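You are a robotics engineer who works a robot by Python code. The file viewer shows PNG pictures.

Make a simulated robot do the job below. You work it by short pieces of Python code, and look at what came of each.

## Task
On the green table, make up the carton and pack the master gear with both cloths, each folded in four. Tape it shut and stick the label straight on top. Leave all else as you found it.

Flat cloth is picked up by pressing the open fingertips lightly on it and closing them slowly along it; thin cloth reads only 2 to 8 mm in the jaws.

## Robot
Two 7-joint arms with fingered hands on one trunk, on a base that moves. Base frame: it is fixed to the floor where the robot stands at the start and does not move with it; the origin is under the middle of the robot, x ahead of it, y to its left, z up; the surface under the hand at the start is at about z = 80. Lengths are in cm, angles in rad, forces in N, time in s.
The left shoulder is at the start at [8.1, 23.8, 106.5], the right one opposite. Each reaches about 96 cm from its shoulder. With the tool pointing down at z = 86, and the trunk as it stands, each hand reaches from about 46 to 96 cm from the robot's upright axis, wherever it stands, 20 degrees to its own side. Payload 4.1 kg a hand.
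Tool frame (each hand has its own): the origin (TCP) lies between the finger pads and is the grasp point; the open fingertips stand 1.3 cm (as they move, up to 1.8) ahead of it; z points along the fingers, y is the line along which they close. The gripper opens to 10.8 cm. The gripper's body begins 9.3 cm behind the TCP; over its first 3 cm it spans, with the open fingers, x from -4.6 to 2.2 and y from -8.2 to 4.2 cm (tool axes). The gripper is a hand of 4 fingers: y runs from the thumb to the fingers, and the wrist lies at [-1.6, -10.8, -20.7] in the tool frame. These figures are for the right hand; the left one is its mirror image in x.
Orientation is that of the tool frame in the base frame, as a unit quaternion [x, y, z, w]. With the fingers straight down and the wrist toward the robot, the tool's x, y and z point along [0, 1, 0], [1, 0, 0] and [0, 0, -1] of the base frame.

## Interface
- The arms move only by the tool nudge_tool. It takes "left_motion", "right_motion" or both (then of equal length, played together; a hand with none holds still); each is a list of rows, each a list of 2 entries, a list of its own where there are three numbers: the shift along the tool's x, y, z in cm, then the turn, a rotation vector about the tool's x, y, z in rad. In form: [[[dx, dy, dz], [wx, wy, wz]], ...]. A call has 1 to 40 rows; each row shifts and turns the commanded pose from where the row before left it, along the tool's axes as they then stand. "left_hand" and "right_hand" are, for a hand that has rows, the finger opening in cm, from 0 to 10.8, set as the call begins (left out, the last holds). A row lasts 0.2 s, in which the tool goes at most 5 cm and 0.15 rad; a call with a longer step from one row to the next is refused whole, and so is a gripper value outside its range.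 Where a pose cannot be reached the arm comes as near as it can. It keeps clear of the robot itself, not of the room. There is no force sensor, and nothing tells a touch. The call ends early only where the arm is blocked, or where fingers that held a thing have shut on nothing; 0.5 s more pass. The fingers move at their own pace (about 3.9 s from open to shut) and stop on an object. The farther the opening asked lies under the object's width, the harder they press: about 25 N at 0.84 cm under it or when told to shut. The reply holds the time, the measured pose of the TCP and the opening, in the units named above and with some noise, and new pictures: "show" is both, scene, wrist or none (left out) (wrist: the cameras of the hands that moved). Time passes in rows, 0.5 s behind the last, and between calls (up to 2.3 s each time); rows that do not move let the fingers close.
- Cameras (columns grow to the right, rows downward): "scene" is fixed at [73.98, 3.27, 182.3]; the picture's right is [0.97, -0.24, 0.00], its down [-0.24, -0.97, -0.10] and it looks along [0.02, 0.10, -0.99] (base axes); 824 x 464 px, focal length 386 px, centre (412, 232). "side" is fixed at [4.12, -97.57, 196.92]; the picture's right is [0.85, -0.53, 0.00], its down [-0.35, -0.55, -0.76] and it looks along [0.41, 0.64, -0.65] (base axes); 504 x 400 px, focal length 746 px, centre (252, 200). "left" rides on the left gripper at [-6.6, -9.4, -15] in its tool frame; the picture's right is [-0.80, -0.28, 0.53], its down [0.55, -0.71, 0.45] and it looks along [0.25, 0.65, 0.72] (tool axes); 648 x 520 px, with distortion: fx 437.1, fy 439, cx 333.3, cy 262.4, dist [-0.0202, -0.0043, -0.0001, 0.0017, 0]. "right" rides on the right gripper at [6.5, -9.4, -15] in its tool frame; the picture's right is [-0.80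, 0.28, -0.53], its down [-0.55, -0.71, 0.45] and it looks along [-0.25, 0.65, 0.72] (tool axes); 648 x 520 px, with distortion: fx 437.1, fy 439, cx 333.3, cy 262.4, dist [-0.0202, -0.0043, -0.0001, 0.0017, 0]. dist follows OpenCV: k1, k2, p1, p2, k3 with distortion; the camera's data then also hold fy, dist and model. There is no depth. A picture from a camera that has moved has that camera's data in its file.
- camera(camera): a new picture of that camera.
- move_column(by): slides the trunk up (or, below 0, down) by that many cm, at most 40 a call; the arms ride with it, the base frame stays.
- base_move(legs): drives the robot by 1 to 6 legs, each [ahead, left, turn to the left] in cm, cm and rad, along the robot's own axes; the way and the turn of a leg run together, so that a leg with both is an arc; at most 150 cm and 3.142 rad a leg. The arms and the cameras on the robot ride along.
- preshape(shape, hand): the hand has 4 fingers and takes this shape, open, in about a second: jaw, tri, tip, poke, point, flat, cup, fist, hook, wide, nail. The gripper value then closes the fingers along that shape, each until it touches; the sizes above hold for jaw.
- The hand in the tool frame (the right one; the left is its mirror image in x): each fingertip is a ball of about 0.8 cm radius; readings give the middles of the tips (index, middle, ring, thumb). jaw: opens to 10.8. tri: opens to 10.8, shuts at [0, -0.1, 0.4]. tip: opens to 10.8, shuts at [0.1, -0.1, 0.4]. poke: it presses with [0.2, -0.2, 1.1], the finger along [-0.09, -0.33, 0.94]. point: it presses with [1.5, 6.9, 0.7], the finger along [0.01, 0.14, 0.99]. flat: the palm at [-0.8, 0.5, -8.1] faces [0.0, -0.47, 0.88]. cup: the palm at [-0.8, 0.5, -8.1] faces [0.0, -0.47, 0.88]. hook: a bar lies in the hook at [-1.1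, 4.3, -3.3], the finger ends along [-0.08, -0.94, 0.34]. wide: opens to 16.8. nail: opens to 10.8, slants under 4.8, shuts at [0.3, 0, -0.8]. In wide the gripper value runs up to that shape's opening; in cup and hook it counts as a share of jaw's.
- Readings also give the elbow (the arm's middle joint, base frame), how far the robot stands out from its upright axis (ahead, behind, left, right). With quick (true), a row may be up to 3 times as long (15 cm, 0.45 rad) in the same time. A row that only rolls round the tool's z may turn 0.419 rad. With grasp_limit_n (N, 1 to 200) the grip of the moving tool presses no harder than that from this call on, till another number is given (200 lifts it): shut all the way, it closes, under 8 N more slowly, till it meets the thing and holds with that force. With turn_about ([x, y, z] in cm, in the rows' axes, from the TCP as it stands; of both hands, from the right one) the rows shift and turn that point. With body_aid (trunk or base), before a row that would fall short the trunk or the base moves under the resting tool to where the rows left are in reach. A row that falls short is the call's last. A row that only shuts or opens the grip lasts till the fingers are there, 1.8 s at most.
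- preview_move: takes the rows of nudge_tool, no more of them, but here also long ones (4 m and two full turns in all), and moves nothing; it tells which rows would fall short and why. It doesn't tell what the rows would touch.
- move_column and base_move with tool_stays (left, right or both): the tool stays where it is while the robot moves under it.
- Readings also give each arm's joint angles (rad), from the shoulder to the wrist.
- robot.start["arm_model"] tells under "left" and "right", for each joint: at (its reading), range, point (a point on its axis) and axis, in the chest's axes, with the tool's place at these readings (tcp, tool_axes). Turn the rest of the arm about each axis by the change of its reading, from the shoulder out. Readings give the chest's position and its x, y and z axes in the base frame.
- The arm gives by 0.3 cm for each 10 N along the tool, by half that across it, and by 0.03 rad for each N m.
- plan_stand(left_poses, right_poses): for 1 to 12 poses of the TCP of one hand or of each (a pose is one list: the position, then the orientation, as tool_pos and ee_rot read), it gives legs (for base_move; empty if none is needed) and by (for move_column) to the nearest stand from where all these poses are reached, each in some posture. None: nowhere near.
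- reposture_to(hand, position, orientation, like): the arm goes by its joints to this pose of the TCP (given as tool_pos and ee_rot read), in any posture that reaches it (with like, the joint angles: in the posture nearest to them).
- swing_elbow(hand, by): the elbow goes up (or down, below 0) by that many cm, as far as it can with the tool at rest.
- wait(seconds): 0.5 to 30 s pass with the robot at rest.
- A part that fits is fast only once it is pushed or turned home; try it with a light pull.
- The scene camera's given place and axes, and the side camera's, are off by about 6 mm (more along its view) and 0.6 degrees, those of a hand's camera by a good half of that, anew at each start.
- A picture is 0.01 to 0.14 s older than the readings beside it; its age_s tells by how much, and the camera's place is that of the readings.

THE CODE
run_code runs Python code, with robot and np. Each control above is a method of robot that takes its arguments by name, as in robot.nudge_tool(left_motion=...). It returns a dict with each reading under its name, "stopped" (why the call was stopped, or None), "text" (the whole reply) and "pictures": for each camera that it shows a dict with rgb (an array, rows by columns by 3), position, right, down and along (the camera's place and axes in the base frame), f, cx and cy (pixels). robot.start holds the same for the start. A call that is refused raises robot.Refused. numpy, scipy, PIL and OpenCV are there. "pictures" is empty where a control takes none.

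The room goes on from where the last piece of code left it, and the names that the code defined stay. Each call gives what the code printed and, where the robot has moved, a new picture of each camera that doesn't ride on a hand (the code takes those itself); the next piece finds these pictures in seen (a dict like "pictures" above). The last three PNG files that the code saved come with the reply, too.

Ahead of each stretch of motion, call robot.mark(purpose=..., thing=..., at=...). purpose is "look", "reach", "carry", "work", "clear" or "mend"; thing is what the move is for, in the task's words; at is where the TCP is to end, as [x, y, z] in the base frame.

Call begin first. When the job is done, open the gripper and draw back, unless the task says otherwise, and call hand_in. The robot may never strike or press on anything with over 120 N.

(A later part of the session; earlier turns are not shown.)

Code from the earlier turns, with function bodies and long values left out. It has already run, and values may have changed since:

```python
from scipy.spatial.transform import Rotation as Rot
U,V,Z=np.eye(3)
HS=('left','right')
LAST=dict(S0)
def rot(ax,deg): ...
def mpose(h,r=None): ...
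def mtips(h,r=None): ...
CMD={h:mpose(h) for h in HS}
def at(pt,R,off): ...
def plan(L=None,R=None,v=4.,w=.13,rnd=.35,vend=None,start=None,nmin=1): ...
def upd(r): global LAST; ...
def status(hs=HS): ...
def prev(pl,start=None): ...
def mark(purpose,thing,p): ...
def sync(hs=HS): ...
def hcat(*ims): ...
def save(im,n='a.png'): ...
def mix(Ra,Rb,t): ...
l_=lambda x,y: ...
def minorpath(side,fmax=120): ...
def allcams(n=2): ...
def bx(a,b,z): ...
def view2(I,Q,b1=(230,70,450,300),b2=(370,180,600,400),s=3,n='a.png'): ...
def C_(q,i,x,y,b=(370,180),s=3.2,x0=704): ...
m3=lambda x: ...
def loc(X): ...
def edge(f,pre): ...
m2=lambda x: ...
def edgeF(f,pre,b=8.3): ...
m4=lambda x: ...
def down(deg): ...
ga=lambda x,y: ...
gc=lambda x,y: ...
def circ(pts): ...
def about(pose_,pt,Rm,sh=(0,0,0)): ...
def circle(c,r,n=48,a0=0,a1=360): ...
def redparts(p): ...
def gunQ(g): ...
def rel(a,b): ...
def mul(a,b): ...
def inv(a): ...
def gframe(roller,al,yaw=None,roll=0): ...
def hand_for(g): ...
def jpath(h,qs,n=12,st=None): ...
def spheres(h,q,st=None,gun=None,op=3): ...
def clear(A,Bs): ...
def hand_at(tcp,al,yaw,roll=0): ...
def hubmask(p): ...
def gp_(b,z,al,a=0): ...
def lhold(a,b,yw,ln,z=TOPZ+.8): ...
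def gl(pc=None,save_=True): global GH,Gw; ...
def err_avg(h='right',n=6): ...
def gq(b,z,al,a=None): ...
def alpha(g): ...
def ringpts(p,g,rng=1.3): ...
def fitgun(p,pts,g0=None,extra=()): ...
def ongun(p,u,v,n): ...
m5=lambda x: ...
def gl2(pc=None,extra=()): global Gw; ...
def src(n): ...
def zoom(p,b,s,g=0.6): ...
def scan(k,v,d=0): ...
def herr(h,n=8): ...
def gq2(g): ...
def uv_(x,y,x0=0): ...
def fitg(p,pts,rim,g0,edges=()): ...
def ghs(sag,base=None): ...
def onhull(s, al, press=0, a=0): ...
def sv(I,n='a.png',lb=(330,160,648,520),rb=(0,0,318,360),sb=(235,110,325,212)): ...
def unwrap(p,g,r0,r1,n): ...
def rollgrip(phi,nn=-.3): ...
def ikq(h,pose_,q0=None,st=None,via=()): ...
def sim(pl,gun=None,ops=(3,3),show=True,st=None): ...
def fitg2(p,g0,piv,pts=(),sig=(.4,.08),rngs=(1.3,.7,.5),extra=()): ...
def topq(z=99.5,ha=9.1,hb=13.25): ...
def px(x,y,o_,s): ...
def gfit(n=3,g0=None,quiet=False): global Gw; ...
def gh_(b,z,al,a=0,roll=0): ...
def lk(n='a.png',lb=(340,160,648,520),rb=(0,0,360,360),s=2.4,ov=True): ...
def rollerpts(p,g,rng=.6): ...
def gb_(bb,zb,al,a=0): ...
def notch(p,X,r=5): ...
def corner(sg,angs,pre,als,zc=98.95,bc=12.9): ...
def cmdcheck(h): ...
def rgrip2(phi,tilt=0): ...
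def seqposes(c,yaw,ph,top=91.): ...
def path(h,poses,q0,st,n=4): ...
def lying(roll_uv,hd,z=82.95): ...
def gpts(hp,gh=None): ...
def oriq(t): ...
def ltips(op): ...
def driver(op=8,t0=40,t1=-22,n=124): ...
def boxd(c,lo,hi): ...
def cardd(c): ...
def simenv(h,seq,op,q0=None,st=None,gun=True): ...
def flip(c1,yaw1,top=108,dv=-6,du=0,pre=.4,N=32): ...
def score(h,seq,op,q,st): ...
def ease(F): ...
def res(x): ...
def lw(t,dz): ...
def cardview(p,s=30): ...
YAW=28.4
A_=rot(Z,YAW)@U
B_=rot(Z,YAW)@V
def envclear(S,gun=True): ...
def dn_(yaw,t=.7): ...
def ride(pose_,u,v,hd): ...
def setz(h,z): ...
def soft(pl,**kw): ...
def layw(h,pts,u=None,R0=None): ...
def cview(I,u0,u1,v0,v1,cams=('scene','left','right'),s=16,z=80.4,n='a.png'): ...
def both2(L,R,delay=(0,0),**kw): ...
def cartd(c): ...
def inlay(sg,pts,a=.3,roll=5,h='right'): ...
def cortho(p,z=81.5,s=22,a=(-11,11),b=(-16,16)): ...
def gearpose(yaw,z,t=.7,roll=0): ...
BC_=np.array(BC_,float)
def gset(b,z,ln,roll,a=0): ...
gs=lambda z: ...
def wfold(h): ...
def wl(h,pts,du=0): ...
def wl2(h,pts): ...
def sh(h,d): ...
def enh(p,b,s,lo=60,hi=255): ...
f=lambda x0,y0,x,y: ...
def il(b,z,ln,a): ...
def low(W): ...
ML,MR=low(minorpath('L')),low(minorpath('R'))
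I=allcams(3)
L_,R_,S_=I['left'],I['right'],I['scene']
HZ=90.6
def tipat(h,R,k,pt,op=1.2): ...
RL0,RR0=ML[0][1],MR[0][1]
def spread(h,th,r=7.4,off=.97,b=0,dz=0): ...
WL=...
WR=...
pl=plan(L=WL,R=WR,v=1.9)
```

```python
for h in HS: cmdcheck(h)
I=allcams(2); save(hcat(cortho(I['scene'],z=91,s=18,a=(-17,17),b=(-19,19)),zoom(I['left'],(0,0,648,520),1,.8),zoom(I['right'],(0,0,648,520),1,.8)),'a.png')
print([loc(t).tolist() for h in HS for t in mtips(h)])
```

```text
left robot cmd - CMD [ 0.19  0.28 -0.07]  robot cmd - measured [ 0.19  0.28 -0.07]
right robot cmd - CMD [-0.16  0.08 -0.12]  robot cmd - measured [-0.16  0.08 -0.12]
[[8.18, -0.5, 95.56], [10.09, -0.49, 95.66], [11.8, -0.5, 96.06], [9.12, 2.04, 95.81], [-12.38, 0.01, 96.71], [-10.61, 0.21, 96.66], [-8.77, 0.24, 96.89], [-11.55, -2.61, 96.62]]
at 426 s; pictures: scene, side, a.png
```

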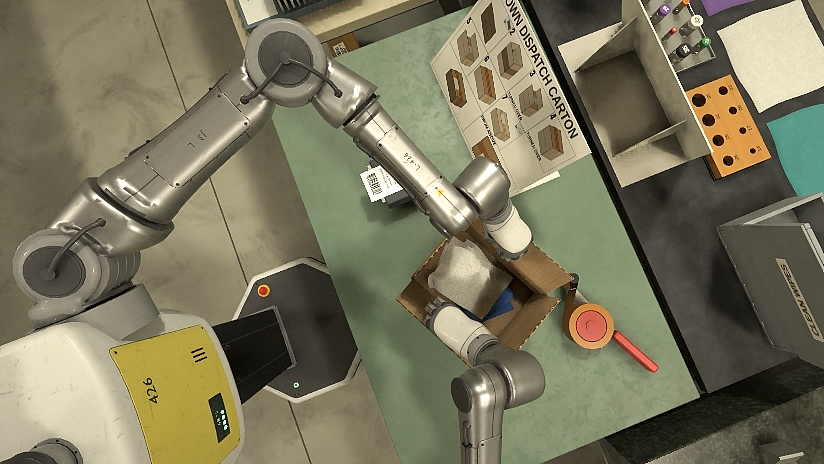

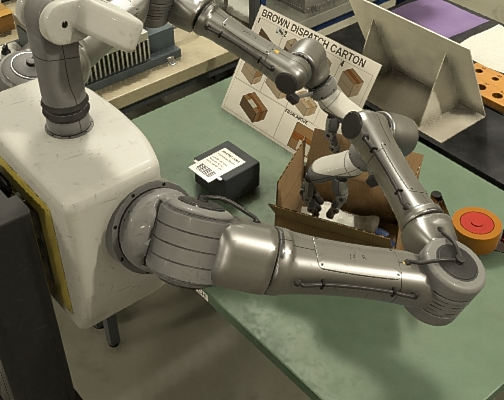

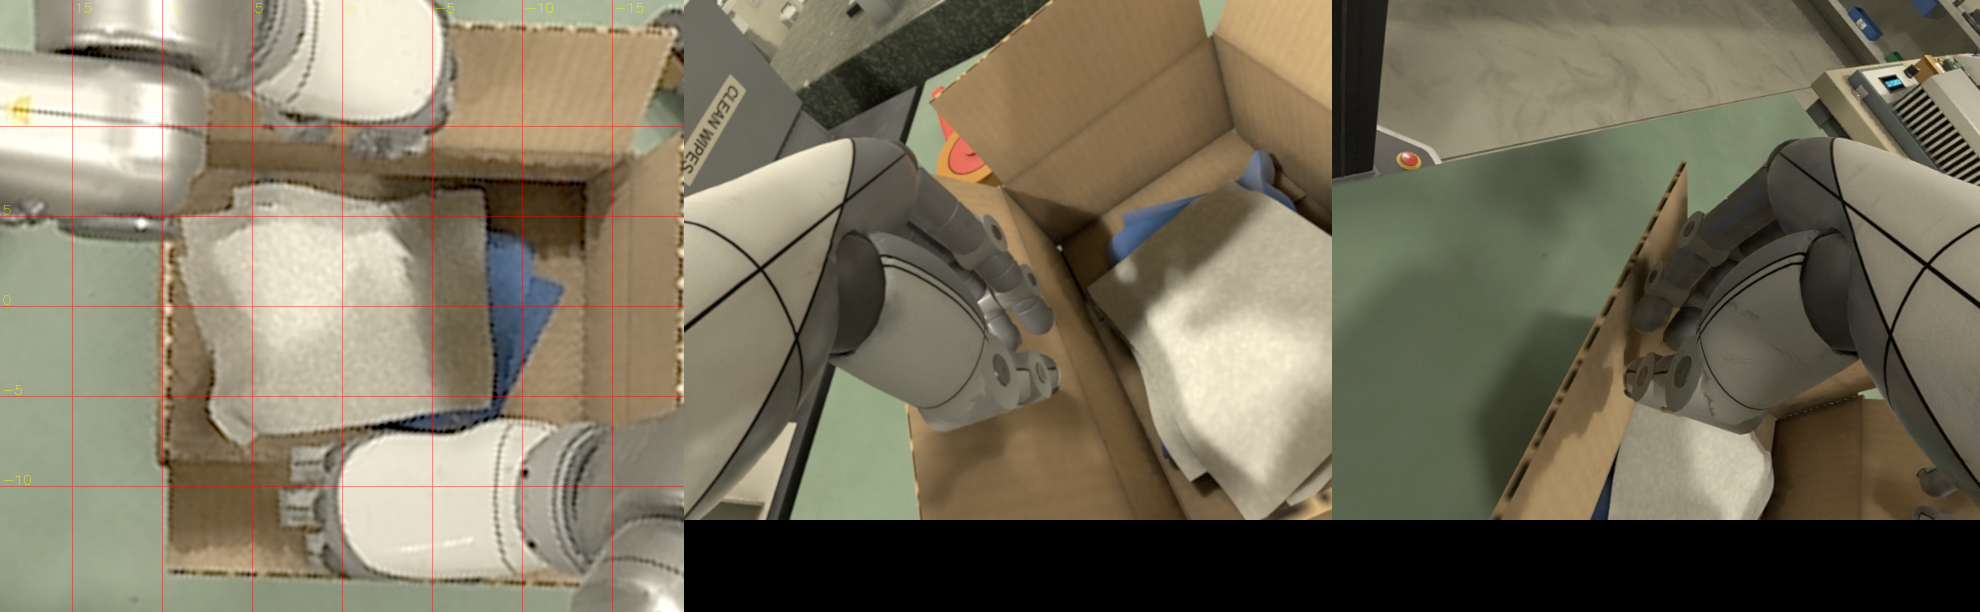

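```python
CMD['left']=(CMD['left'][0]+[.19,.28,-.07],CMD['left'][1]); CMD['right']=(CMD['right'][0]+[-.16,.08,-.12],CMD['right'][1])
BC_[:2]=BC_[:2]-3.0*B_[:2]
pl=plan(L=[spread('left',15,b=3.2),spread('left',-4,b=4,dz=.8)],R=[spread('right',15,b=2.5),spread('right',-4,b=1,dz=.8)],v=1.8); print(sim(pl,None,(1.2,1.2),False))
r=soft(pl,lh=1.2,rh=1.2)
I=allcams(2); save(hcat(cortho(I['scene'],z=99.4,s=18,a=(-17,17),b=(-19,19)),zoom(I['left'],(0,0,648,520),1,.8),zoom(I['right'],(0,0,648,520),1,.8)),'a.png')
```

```text
(4.5, 'hand', 'hand')
t 428.5 rows 6
left pos [87.78 -8.75 98.71] err [ 0.03 -0.01 -0.  ] [-0.002  0.002  0.003] open 1.09 q [ 1.52  0.87 -1.7   1.87  1.31 -0.52  0.39] elb [ 66.  28. 132.]
    tips [[-0.78, 1.35, 0.51], [0.95, 1.37, 0.42], [2.79, 1.45, 0.11], [0.0, -1.55, 0.31]]
right pos [ 80.65 -19.27  99.11] err [ 0.06 -0.07 -0.02] [-0.     0.012  0.012] open 1.15 q [ 1.09  0.71 -0.9   1.72  1.84 -1.41 -0.96] elb [ 64. -53. 117.]
    tips [[0.8, 1.43, 0.42], [-0.97, 1.38, 0.39], [-2.81, 1.39, 0.14], [-0.01, -1.43, 0.42]]
at 428 s; pictures: scene, side, a.png
```

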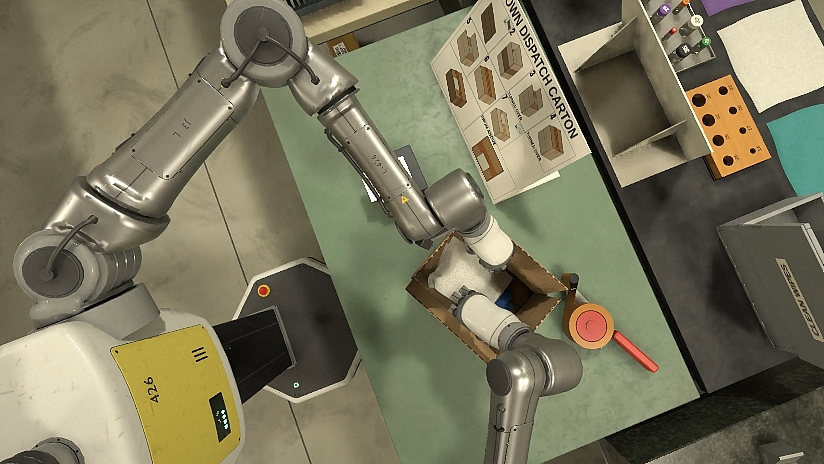

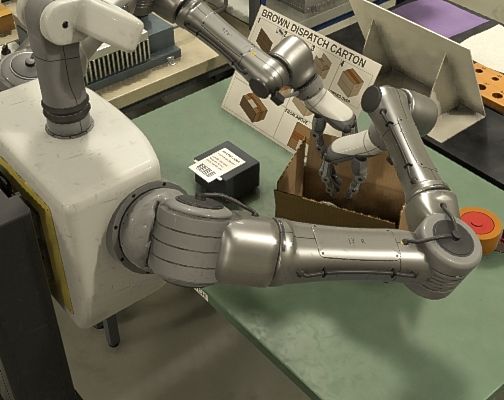

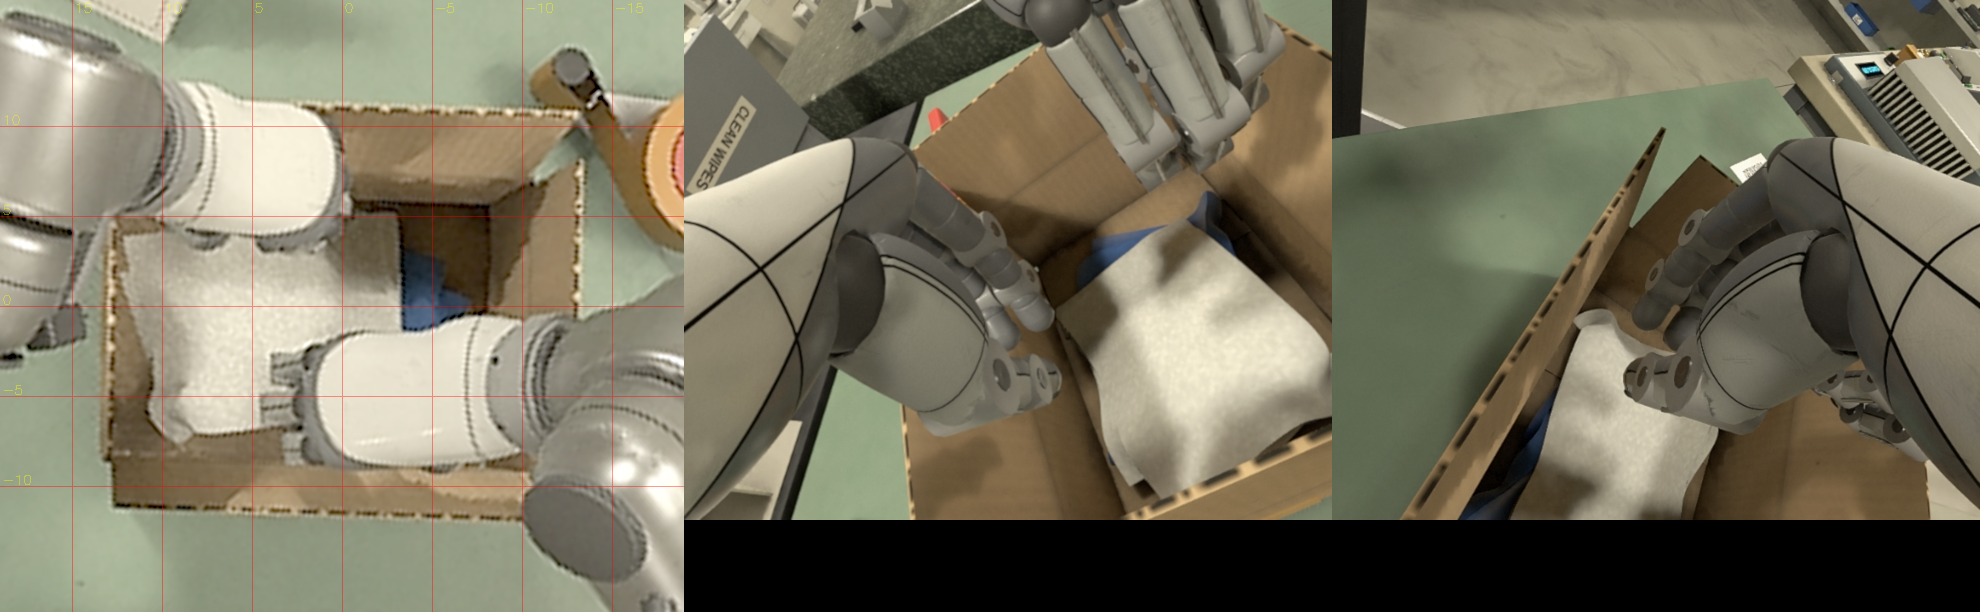

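```python
def setyaw(y):
    global YAW,A_,B_
    YAW=y; A_=rot(Z,YAW)@U; B_=rot(Z,YAW)@V
setyaw(26.8); BC_[:2]=BC_[:2]-.2*A_[:2]
ML,MR=low(minorpath('L')),low(minorpath('R'))
pl=plan(L=[(bx(3.5,7,103.3),ML[0][1]),(bx(0,15,103.3),ML[0][1]),(ML[0][0]-[0,0,.5],ML[0][1])],R=[(bx(-5,-4,103.3),MR[0][1]),(bx(-1.5,-15,103.3),MR[0][1]),(MR[0][0]-[0,0,.5],MR[0][1])],v=2.8)
for h in HS: simenv(h,pl[h],1.2)
mark('reach','carton short flaps',ML[1][0])
r=soft(pl)
I=allcams(2); save(hcat(zoom(I['left'],(230,120,648,520),2,.8),zoom(I['right'],(0,120,418,520),2,.8)),'a.png'); save(cortho(I['scene'],z=99.4,s=24,a=(-15,15),b=(-17,17)),'b.png')
```

```text
left err 0.0 margin (0.26, 4, 8) {'disp': (16.1, 'thumb', 8), 'card': (18.7, 'fing', 0), 'table': (18.6, 'thumb', 0), 'gun': (20.9, 'fing', 0), 'carton': (0.6, 'fing', 0)} q [ 1.32  1.19 -1.48  2.25  1.21 -0.68  0.38]
right err 0.0 margin (0.39, 6, 8) {'disp': (29.4, 'fing', 0), 'card': (29.0, 'fing', 0), 'table': (18.9, 'fing', 0), 'gun': (15.5, 'fing', 8), 'carton': (0.9, 'fing', 0)} q [ 1.27  0.7  -0.95  1.07  1.97 -1.61 -1.42]
t 430.9 rows 9
left pos [ 77.42  -0.7  101.83] err [-0.1   0.02  0.03] [ 0.002 -0.002  0.012] open 1.09 q [ 1.49  1.2  -1.7   2.27  1.14 -0.56  0.5 ] elb [ 58.  38. 134.]
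    tips [[-0.78, 1.35, 0.51], [0.95, 1.37, 0.42], [2.79, 1.45, 0.11], [0.0, -1.55, 0.31]]
right pos [ 93.31 -31.51 101.73] err [ 0.19  0.09 -0.07] [-0.002  0.01   0.01 ] open 1.15 q [ 1.23  0.67 -0.83  1.07  1.89 -1.68 -1.4 ] elb [ 67. -51. 122.]
    tips [[0.8, 1.43, 0.42], [-0.97, 1.38, 0.39], [-2.81, 1.39, 0.14], [-0.01, -1.43, 0.42]]
at 431 s; pictures: scene, side, a.png, b.png
```

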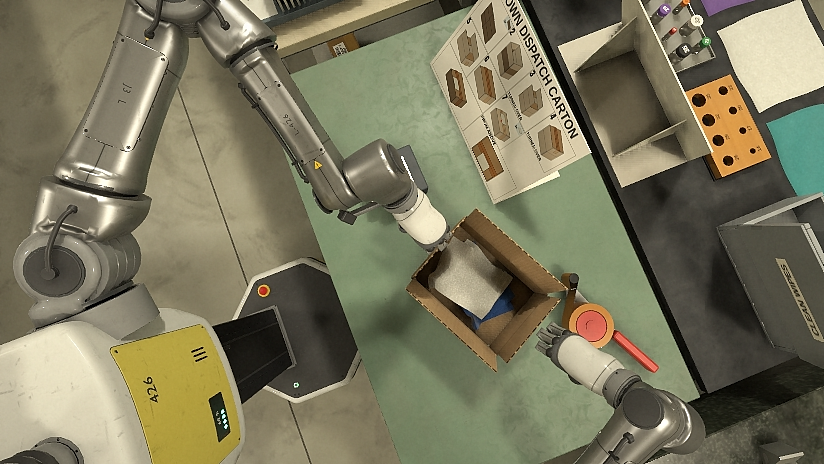

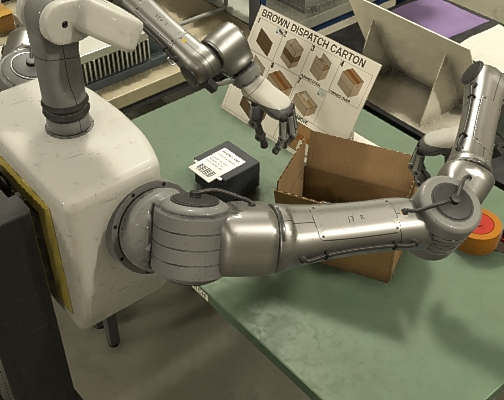

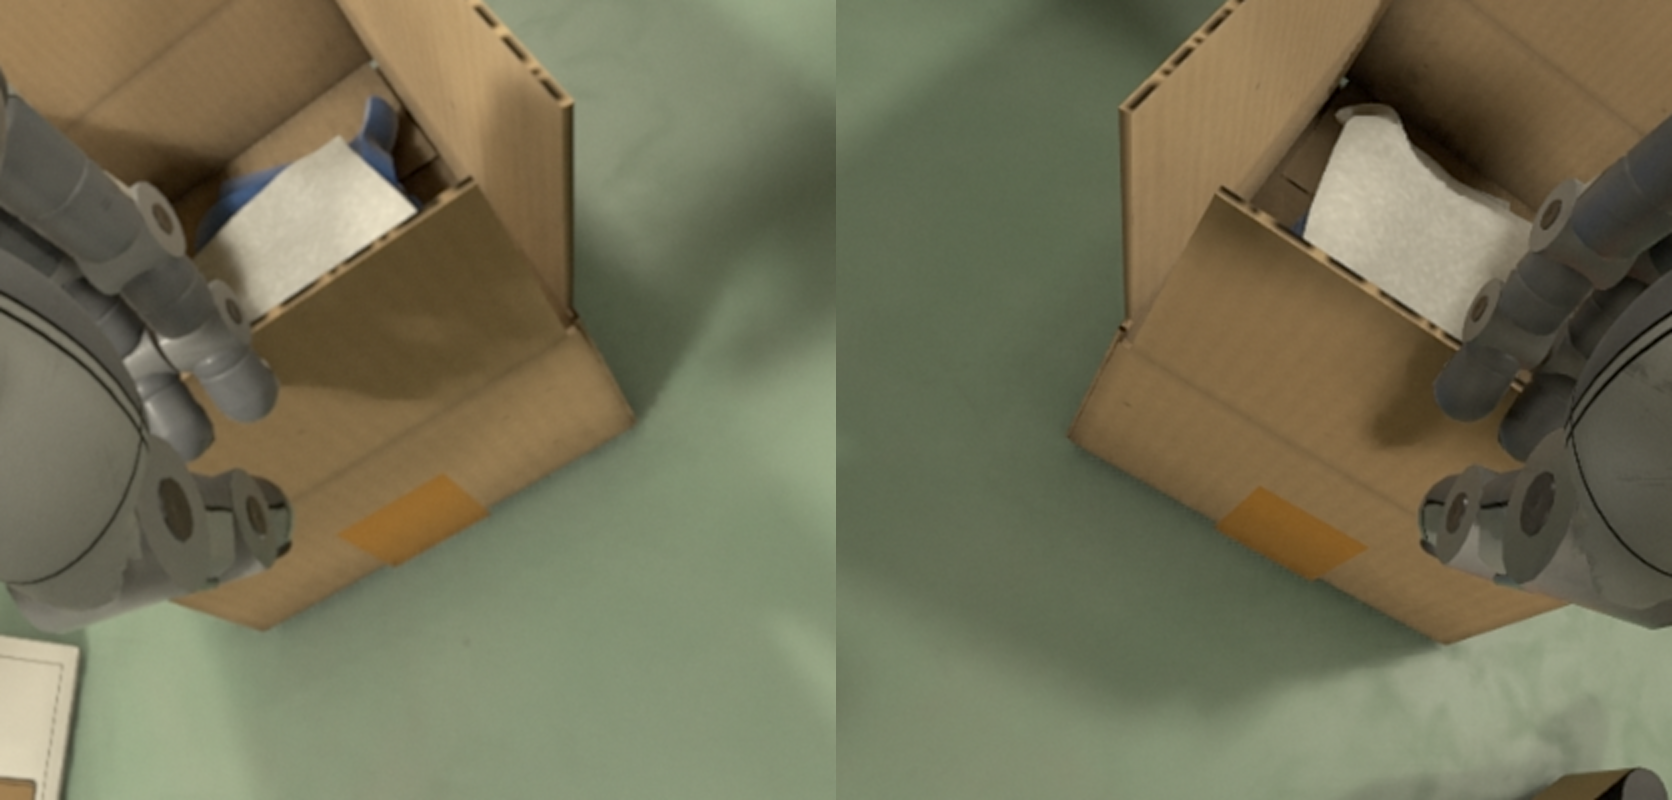

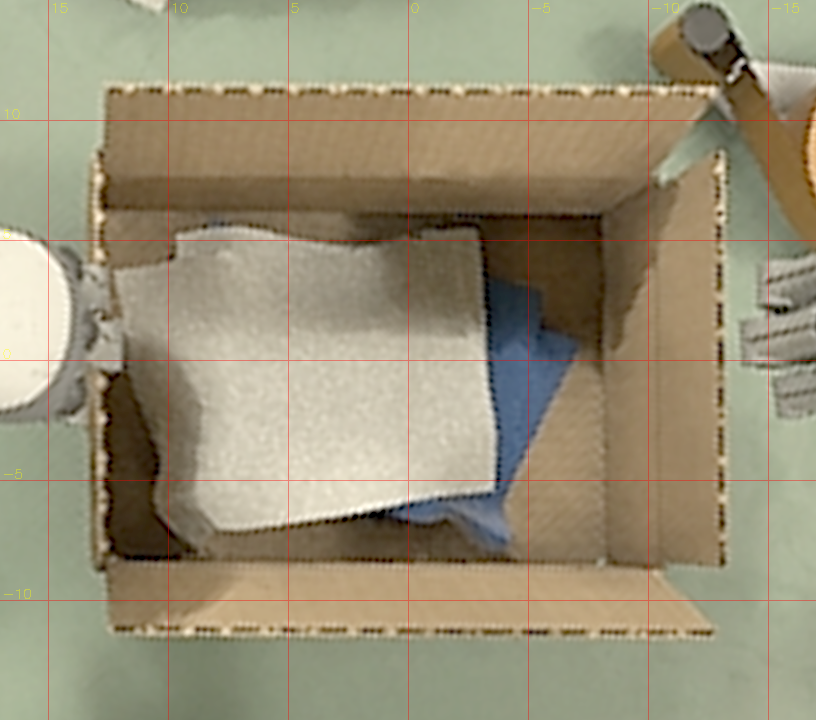

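```python
CMD['right']=(CMD['right'][0]+[.15,.06,-.07],Rot.from_rotvec([-.002,.012,.009]).as_matrix()@CMD['right'][1])
CMD['left']=(CMD['left'][0]+[.01,.03,.13],Rot.from_rotvec([-.002,-.005,.009]).as_matrix()@CMD['left'][1])
BC_[:2]=BC_[:2]-.1*B_[:2]
ML,MR=low(minorpath('L')),low(minorpath('R'))
mark('work','carton short flaps',ML[-1][0])
r=soft(plan(L=ML[1:3]+[((ML[2][0]+ML[3][0])/2,ML[3][1])],R=MR[1:3]+[((MR[2][0]+MR[3][0])/2,MR[3][1])],v=1.8,vend=.8))
ok=all(np.linalg.norm(mpose(h)[0]-CMD[h][0])<.35 and LAST[h+'_fingertips'][1][1]>1.0 for h in HS); print(ok)
if ok: r=soft(plan(L=ML[3:],R=MR[3:],v=1.8))
I=allcams(1); save(hcat(cortho(I['scene'],z=91,s=18,a=(-17,17),b=(-19,19)),zoom(I['left'],(0,0,648,520),1,.8),zoom(I['right'],(0,0,648,520),1,.8)),'a.png')
```

```text
t 432.6 rows 6
left pos [79.44 -4.75 97.35] err [-0.12  0.02 -0.26] [0.006 0.003 0.004] open 1.0 q [ 1.4   1.04 -1.68  2.15  1.03 -0.57  0.56] elb [ 62.  35. 130.]
    tips [[-0.78, 1.35, 0.51], [0.98, 1.05, 0.42], [2.79, 1.45, 0.11], [0.0, -1.55, 0.31]]
right pos [ 91.26 -27.83  97.53] err [ 0.1  -0.11 -0.08] [ 0.003 -0.004  0.002] open 1.07 q [ 1.15  0.66 -0.87  1.22  1.86 -1.56 -1.33] elb [ 66. -51. 119.]
    tips [[0.8, 1.43, 0.42], [-0.99, 1.11, 0.31], [-2.81, 1.39, 0.14], [-0.01, -1.43, 0.42]]
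True
t 434.7 rows 8
left pos [ 82.1  -10.14  89.39] err [-0.14 -0.09 -0.08] [0.006 0.003 0.004] open 1.34 q [ 1.29  0.82 -1.69  1.92  0.9  -0.54  0.61] elb [ 65.  29. 123.]
    tips [[-0.87, 1.35, 0.38], [0.95, 1.39, 0.44], [2.79, 1.45, 0.11], [0.0, -1.19, 0.24]]
right pos [ 88.56 -22.35  89.55] err [0.06 0.09 0.08] [ 0.003 -0.004  0.004] open 1.3 q [ 1.06  0.57 -0.93  1.27  1.77 -1.42 -1.3 ] elb [ 65. -49. 114.]
    tips [[0.83, 1.37, 0.46], [-0.92, 1.44, 0.47], [-2.81, 1.39, 0.14], [0.06, -1.35, 0.3]]
at 435 s; pictures: scene, side, a.png
```

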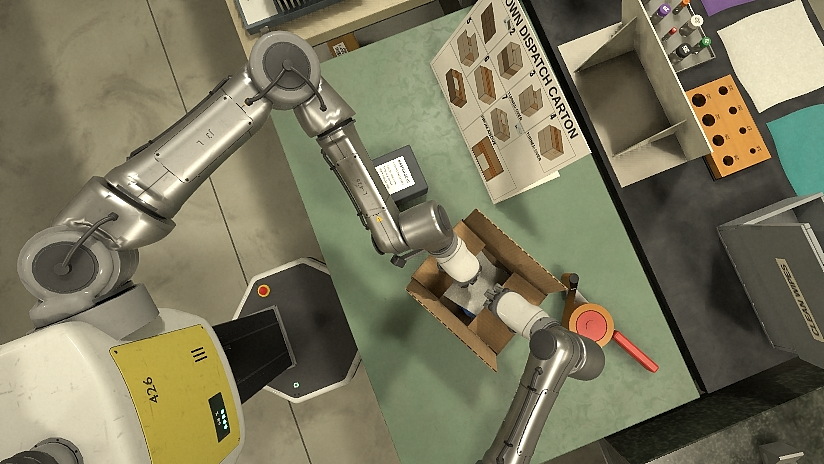

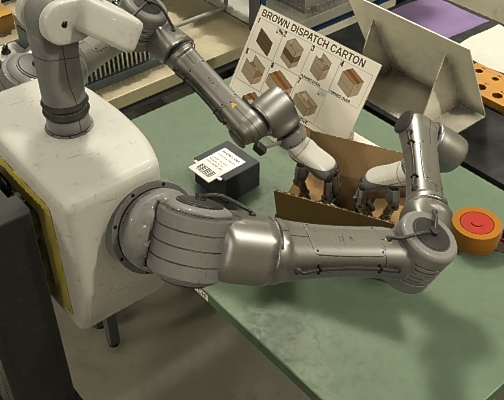

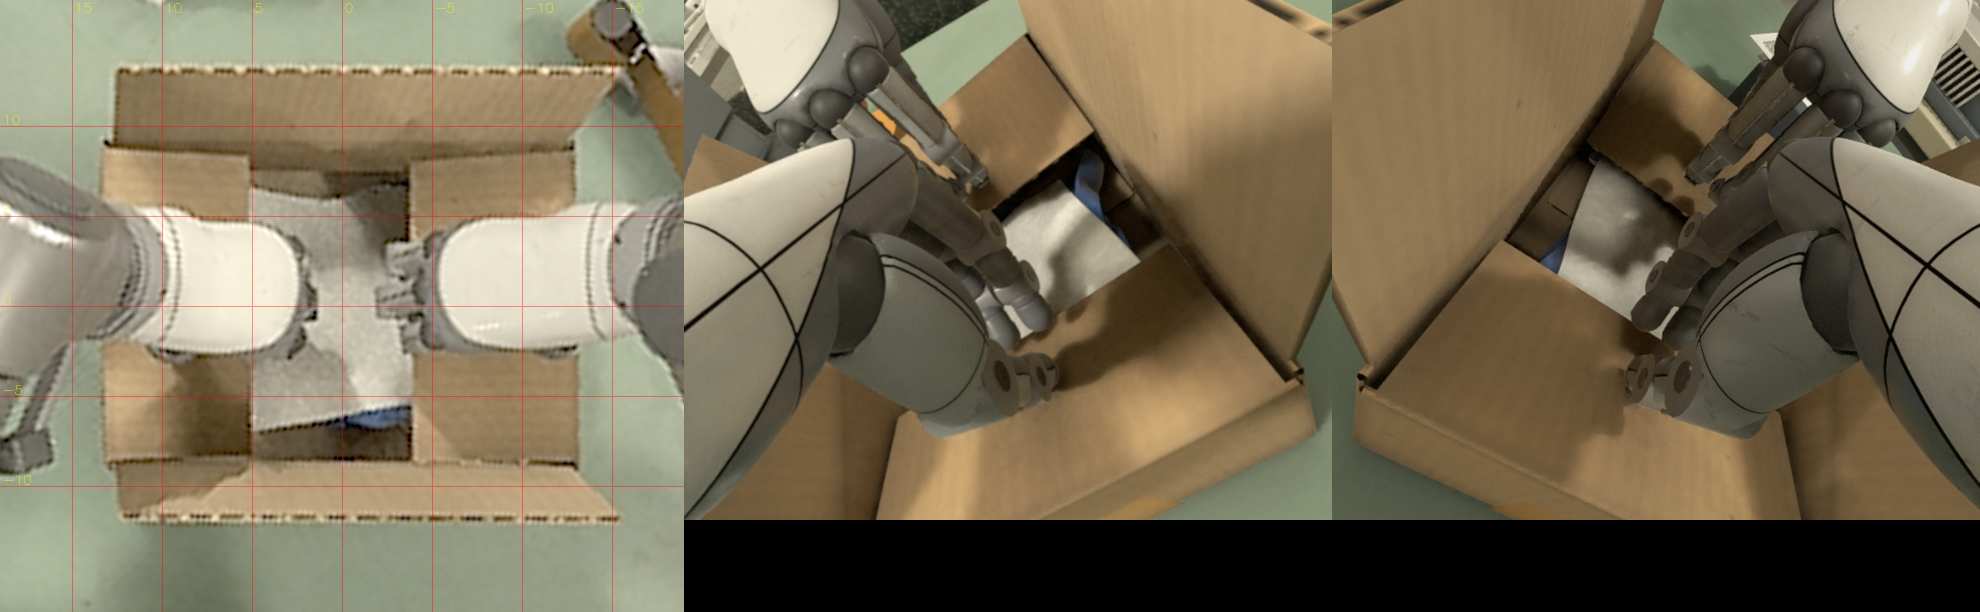

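```python
RRn=dn_(YAW+45); RLw=dn_(YAW-90)
WR=[(bx(-1,-7.5,97),MR[0][1]),(bx(-5,-8,103.3),mix(MR[0][1],RRn,.4)),tipat('right',RRn,1,bx(-12.5,-6.5,102.8))]
WL=[(bx(-.3,7.3,96.5),RLw),(bx(2.8,1.5,99.5),RLw)]
pl=both2(WL,WR,v=2.6)
for h in HS: simenv(h,pl[h],1.2)
print(sim(pl,None,(1.2,1.2),False))
mark('reach','carton long flaps',WR[-1][0])
r=soft(pl)
I=allcams(2); save(hcat(cortho(I['scene'],z=93,s=18,a=(-17,17),b=(-19,19)),zoom(I['left'],(0,0,648,520),1,.8),zoom(I['right'],(0,0,648,520),1,.8)),'a.png')
```

```text
left err 0.0 margin (0.53, 4, 2) {'disp': (16.7, 'thumb', 0), 'card': (19.1, 'fing', 0), 'table': (9.3, 'thumb', 0), 'gun': (17.8, 'fing', 7), 'carton': (-1.0, 'thumb', 0)} q [ 1.37  0.77 -1.44  1.8   1.29 -0.72  0.31]
right err 0.0 margin (0.28, 4, 10) {'disp': (29.2, 'fing', 0), 'card': (23.8, 'fing', 0), 'table': (9.5, 'fing', 0), 'gun': (11.8, 'fing', 0), 'carton': (-1.0, 'thumb', 0)} q [ 0.93  1.16 -0.9   2.23  1.47 -1.   -0.04]
(4.3, 'fing', 'fing')
t 438.0 rows 11
left pos [ 87.81 -13.45  99.27] err [-0.09 -0.17 -0.23] [0.003 0.004 0.002] open 1.1 q [ 1.54  0.78 -1.69  1.82  1.31 -0.53  0.42] elb [ 67.  25. 132.]
    tips [[-0.89, 1.31, 0.42], [0.95, 1.39, 0.44], [2.79, 1.45, 0.11], [0.06, -1.5, 0.42]]
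right pos [ 76.48 -28.33 103.13] err [ 0.01  0.01 -0.07] [ 0.005 -0.006 -0.   ] open 1.07 q [ 0.86  1.12 -0.81  2.25  1.44 -1.05 -0.04] elb [ 53. -67. 120.]
    tips [[0.83, 1.37, 0.46], [-0.92, 1.44, 0.47], [-2.81, 1.39, 0.14], [-0.01, -1.5, 0.2]]
at 438 s; pictures: scene, side, a.png
```

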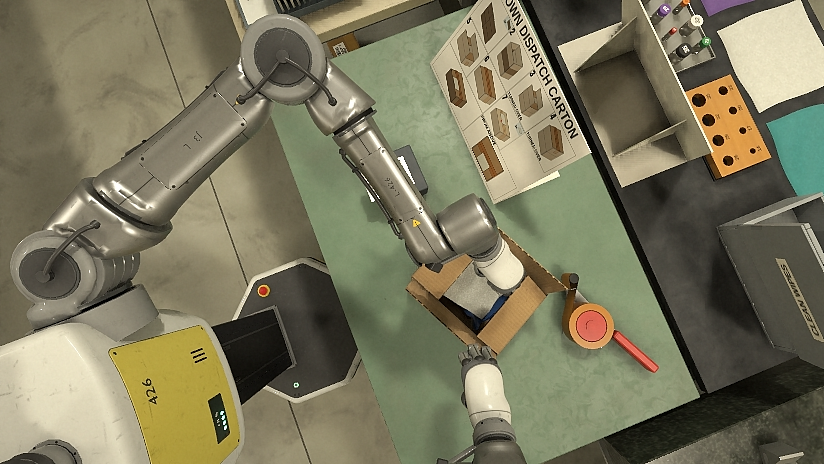

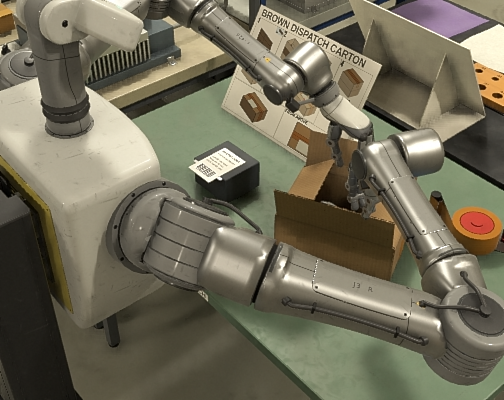

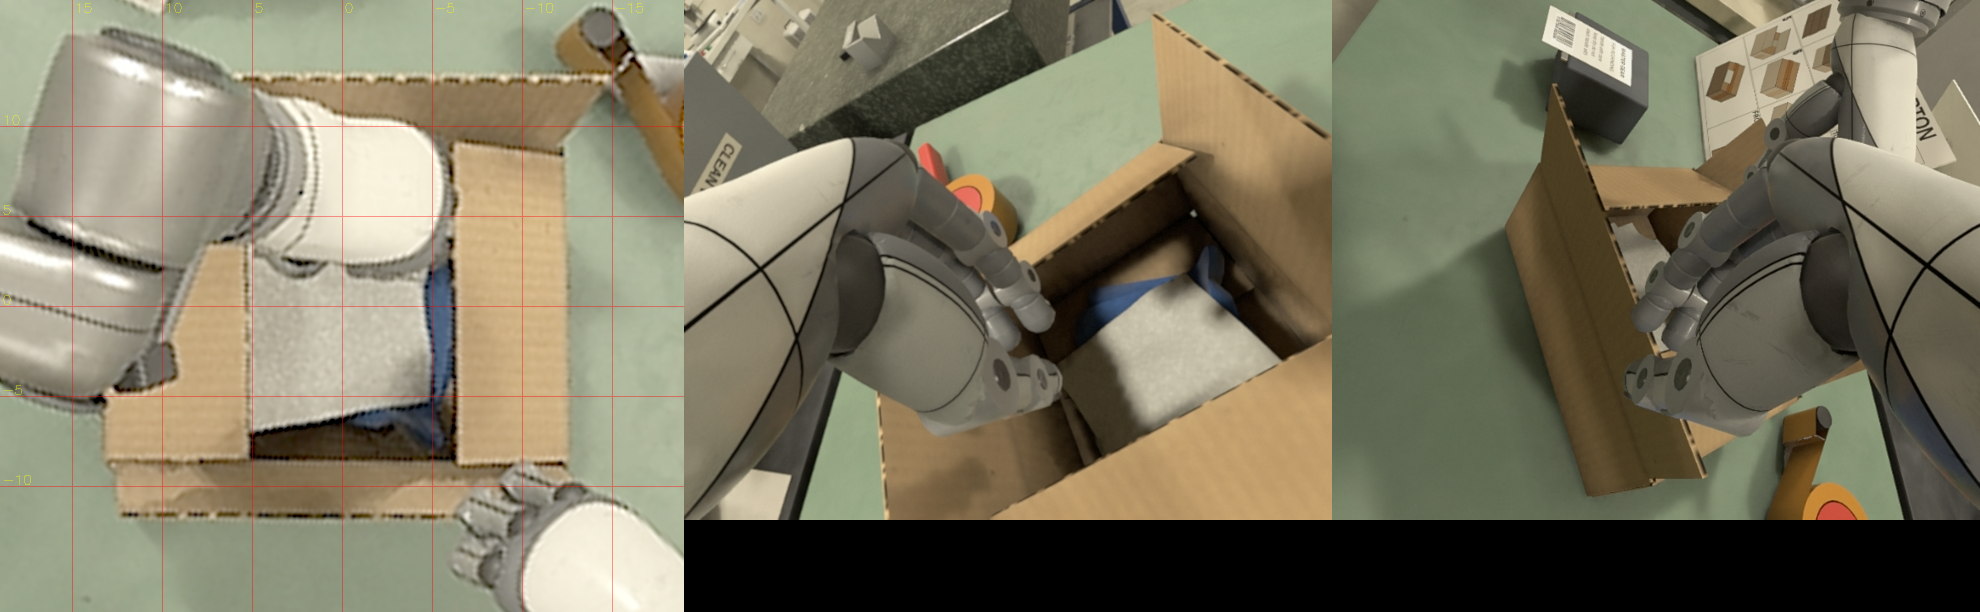

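```python
mark('work','carton short flaps',bx(3.3,0,89.1))
r=robot.preshape(shape='wide',hand='left'); upd(r); status(['left'])
r=soft(plan(L=[(bx(3.3,.2,95),RLw),(bx(3.3,0,91),RLw)],v=1.7),lh=14.5)
print([loc(t).tolist() for t in mtips('left')])
```

```text
left pos [ 87.83 -13.46  99.27] err [-0.07 -0.17 -0.23] [0.003 0.004 0.002] open 16.37 q [ 1.54  0.78 -1.69  1.82  1.31 -0.53  0.42] elb [ 67.  25. 132.]
    tips [[-0.83, 8.83, -1.74], [0.94, 8.71, -1.43], [2.79, 8.72, -1.93], [1.02, -8.86, -1.58]]
t 440.8 rows 7
left pos [ 88.94 -14.48  90.85] err [-0.09 -0.08 -0.15] [0.003 0.002 0.002] open 14.57 q [ 1.4   0.66 -1.7   1.67  1.19 -0.48  0.41] elb [ 68.  23. 125.]
    tips [[-0.88, 7.86, -0.94], [1.0, 8.07, -0.77], [2.8, 8.15, -1.21], [1.01, -8.0, -0.66]]
[[2.32, -7.89, 91.86], [4.2, -8.1, 91.69], [6.0, -8.17, 92.13], [4.18, 7.97, 91.44]]
at 441 s; pictures: scene, side
```

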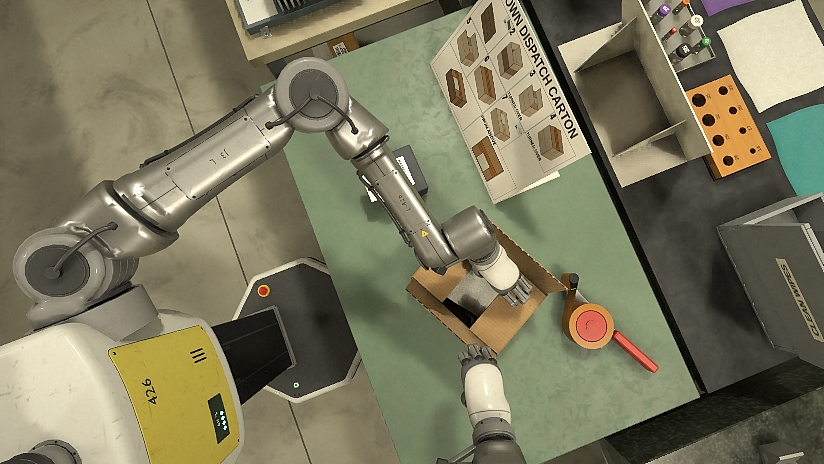

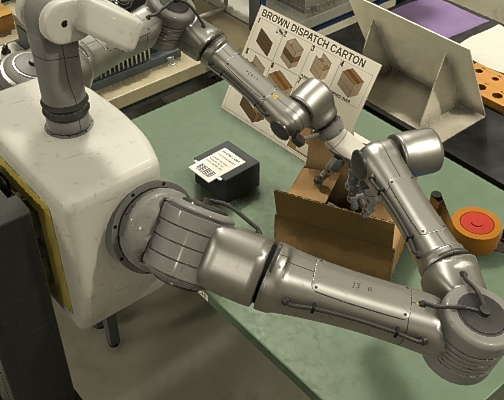

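```python
HZ=90.75
def nflap(th,r=7.6,b=-6.,off=.97):
    t=np.radians(th); return tipat('right',RRn,2,bx(-8.95+r*np.sin(t)-off*np.cos(t),b-1.3,HZ+r*np.cos(t)+off*np.sin(t)))
p0=nflap(-24)
WR=[(p0[0]+[0,0,4],RRn),p0,nflap(-10),nflap(5),nflap(25),nflap(42,7.3),nflap(60,6.3),tipat('right',RRn,1,bx(-4.9,-6,92.2))]
pl=both2([(bx(3.4,0,90.05),RLw)],WR,v=1.7)
simenv('right',pl['right'],1.2); print(sim(pl,None,(14.5,1.2),False),len(pl['right']))
mark('work','carton long flaps',WR[-1][0])
r=soft(both2([(bx(3.4,0,90.05),RLw)],WR[:5],v=1.8,vend=.8))
I=allcams(1); save(hcat(cortho(I['scene'],z=91,s=18,a=(-17,17),b=(-19,19)),zoom(I['left'],(0,0,648,520),1,.8),zoom(I['right'],(0,0,648,520),1,.8)),'a.png')
```

```text
right err 0.0 margin (0.24, 4, 1) {'disp': (31.9, 'fing', 12), 'card': (29.1, 'fing', 12), 'table': (11.2, 'thumb', 12), 'gun': (16.3, 'fing', 12), 'carton': (-2.0, 'thumb', 12)} q [ 0.87  0.88 -0.98  1.92  1.31 -0.96 -0.18]
(2.8, 'fing', 'fing') 13
t 442.8 rows 8
left pos [ 88.97 -14.55  89.91] err [-0.15 -0.19 -0.14] [0.003 0.002 0.004] open 14.65 q [ 1.38  0.65 -1.7   1.65  1.17 -0.47  0.41] elb [ 68.  23. 124.]
    tips [[-0.81, 7.95, -0.88], [0.87, 7.98, -0.78], [2.8, 8.15, -1.21], [1.07, -8.43, -0.92]]
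right pos [ 80.37 -25.75  98.04] err [0.   0.09 0.01] [ 0.008 -0.011 -0.   ] open 1.06 q [ 0.86  0.98 -0.89  2.08  1.34 -1.03 -0.1 ] elb [ 56. -63. 116.]
    tips [[0.83, 1.37, 0.46], [-0.92, 1.44, 0.47], [-2.81, 1.36, -0.07], [-0.01, -1.5, 0.2]]
at 443 s; pictures: scene, side, a.png
```

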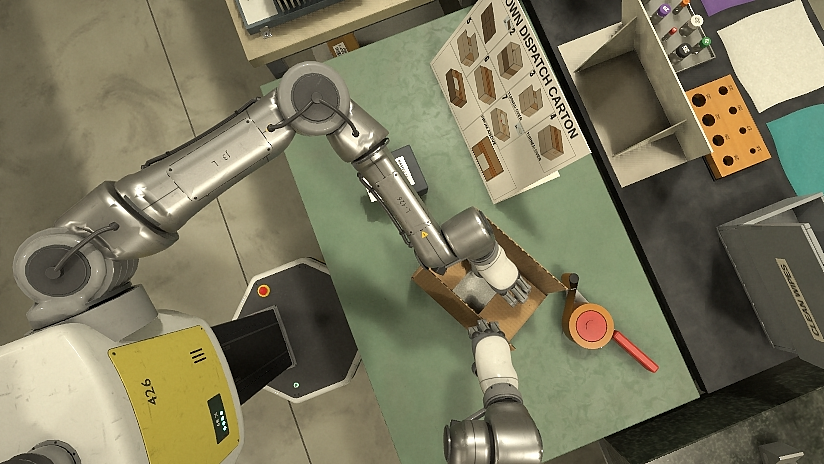

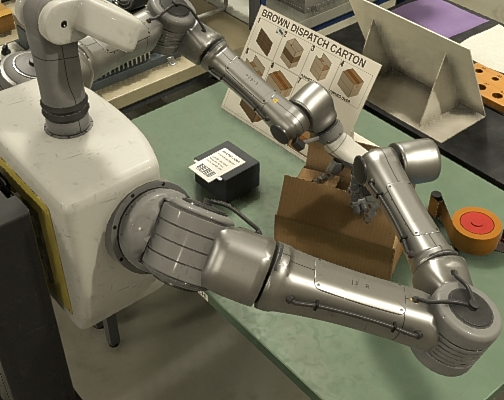

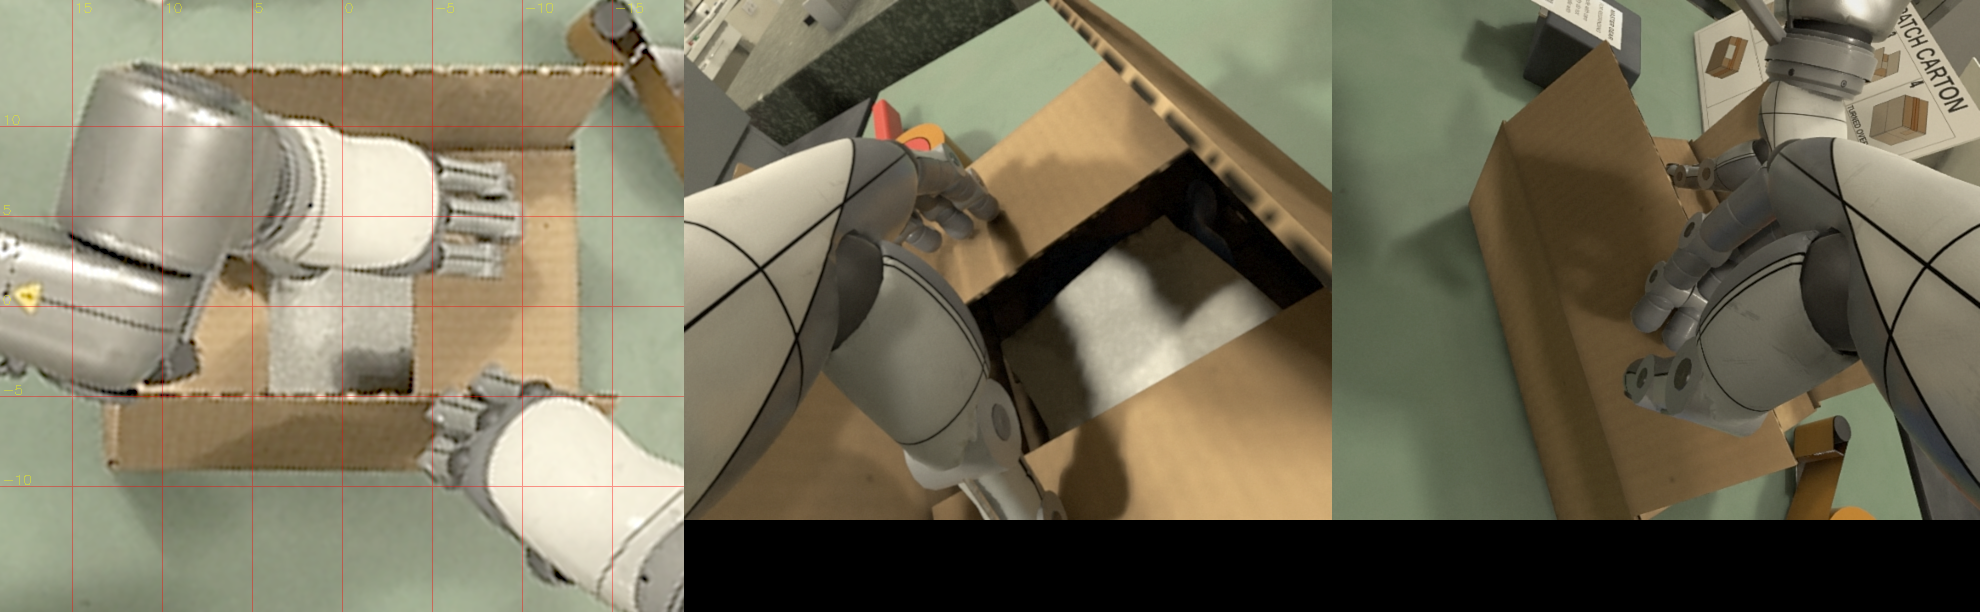

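```python
WR[-1]=tipat('right',RRn,1,bx(-4.7,-6,91.95))
r=soft(plan(R=WR[5:],v=1.7))
print([loc(t).tolist() for t in mtips('right')])
I=allcams(2); save(hcat(cortho(I['scene'],z=91,s=18,a=(-17,17),b=(-19,19)),zoom(I['left'],(0,0,648,520),1,.8),zoom(I['right'],(0,0,648,520),1,.8)),'a.png')
```

```text
t 444.5 rows 6
right pos [ 83.37 -24.22  92.56] err [0.17 0.16 0.21] [ 0.005 -0.012 -0.003] open 1.09 q [ 0.84  0.87 -0.95  1.92  1.28 -0.98 -0.19] elb [ 57. -60. 113.]
    tips [[0.83, 1.37, 0.46], [-0.9, 1.17, 0.38], [-2.82, 1.45, 0.07], [-0.01, -1.5, 0.2]]
[[-5.78, -4.66, 92.12], [-4.71, -6.03, 92.21], [-3.16, -7.2, 92.55], [-7.23, -7.28, 92.33]]
at 444 s; pictures: scene, side, a.png
```

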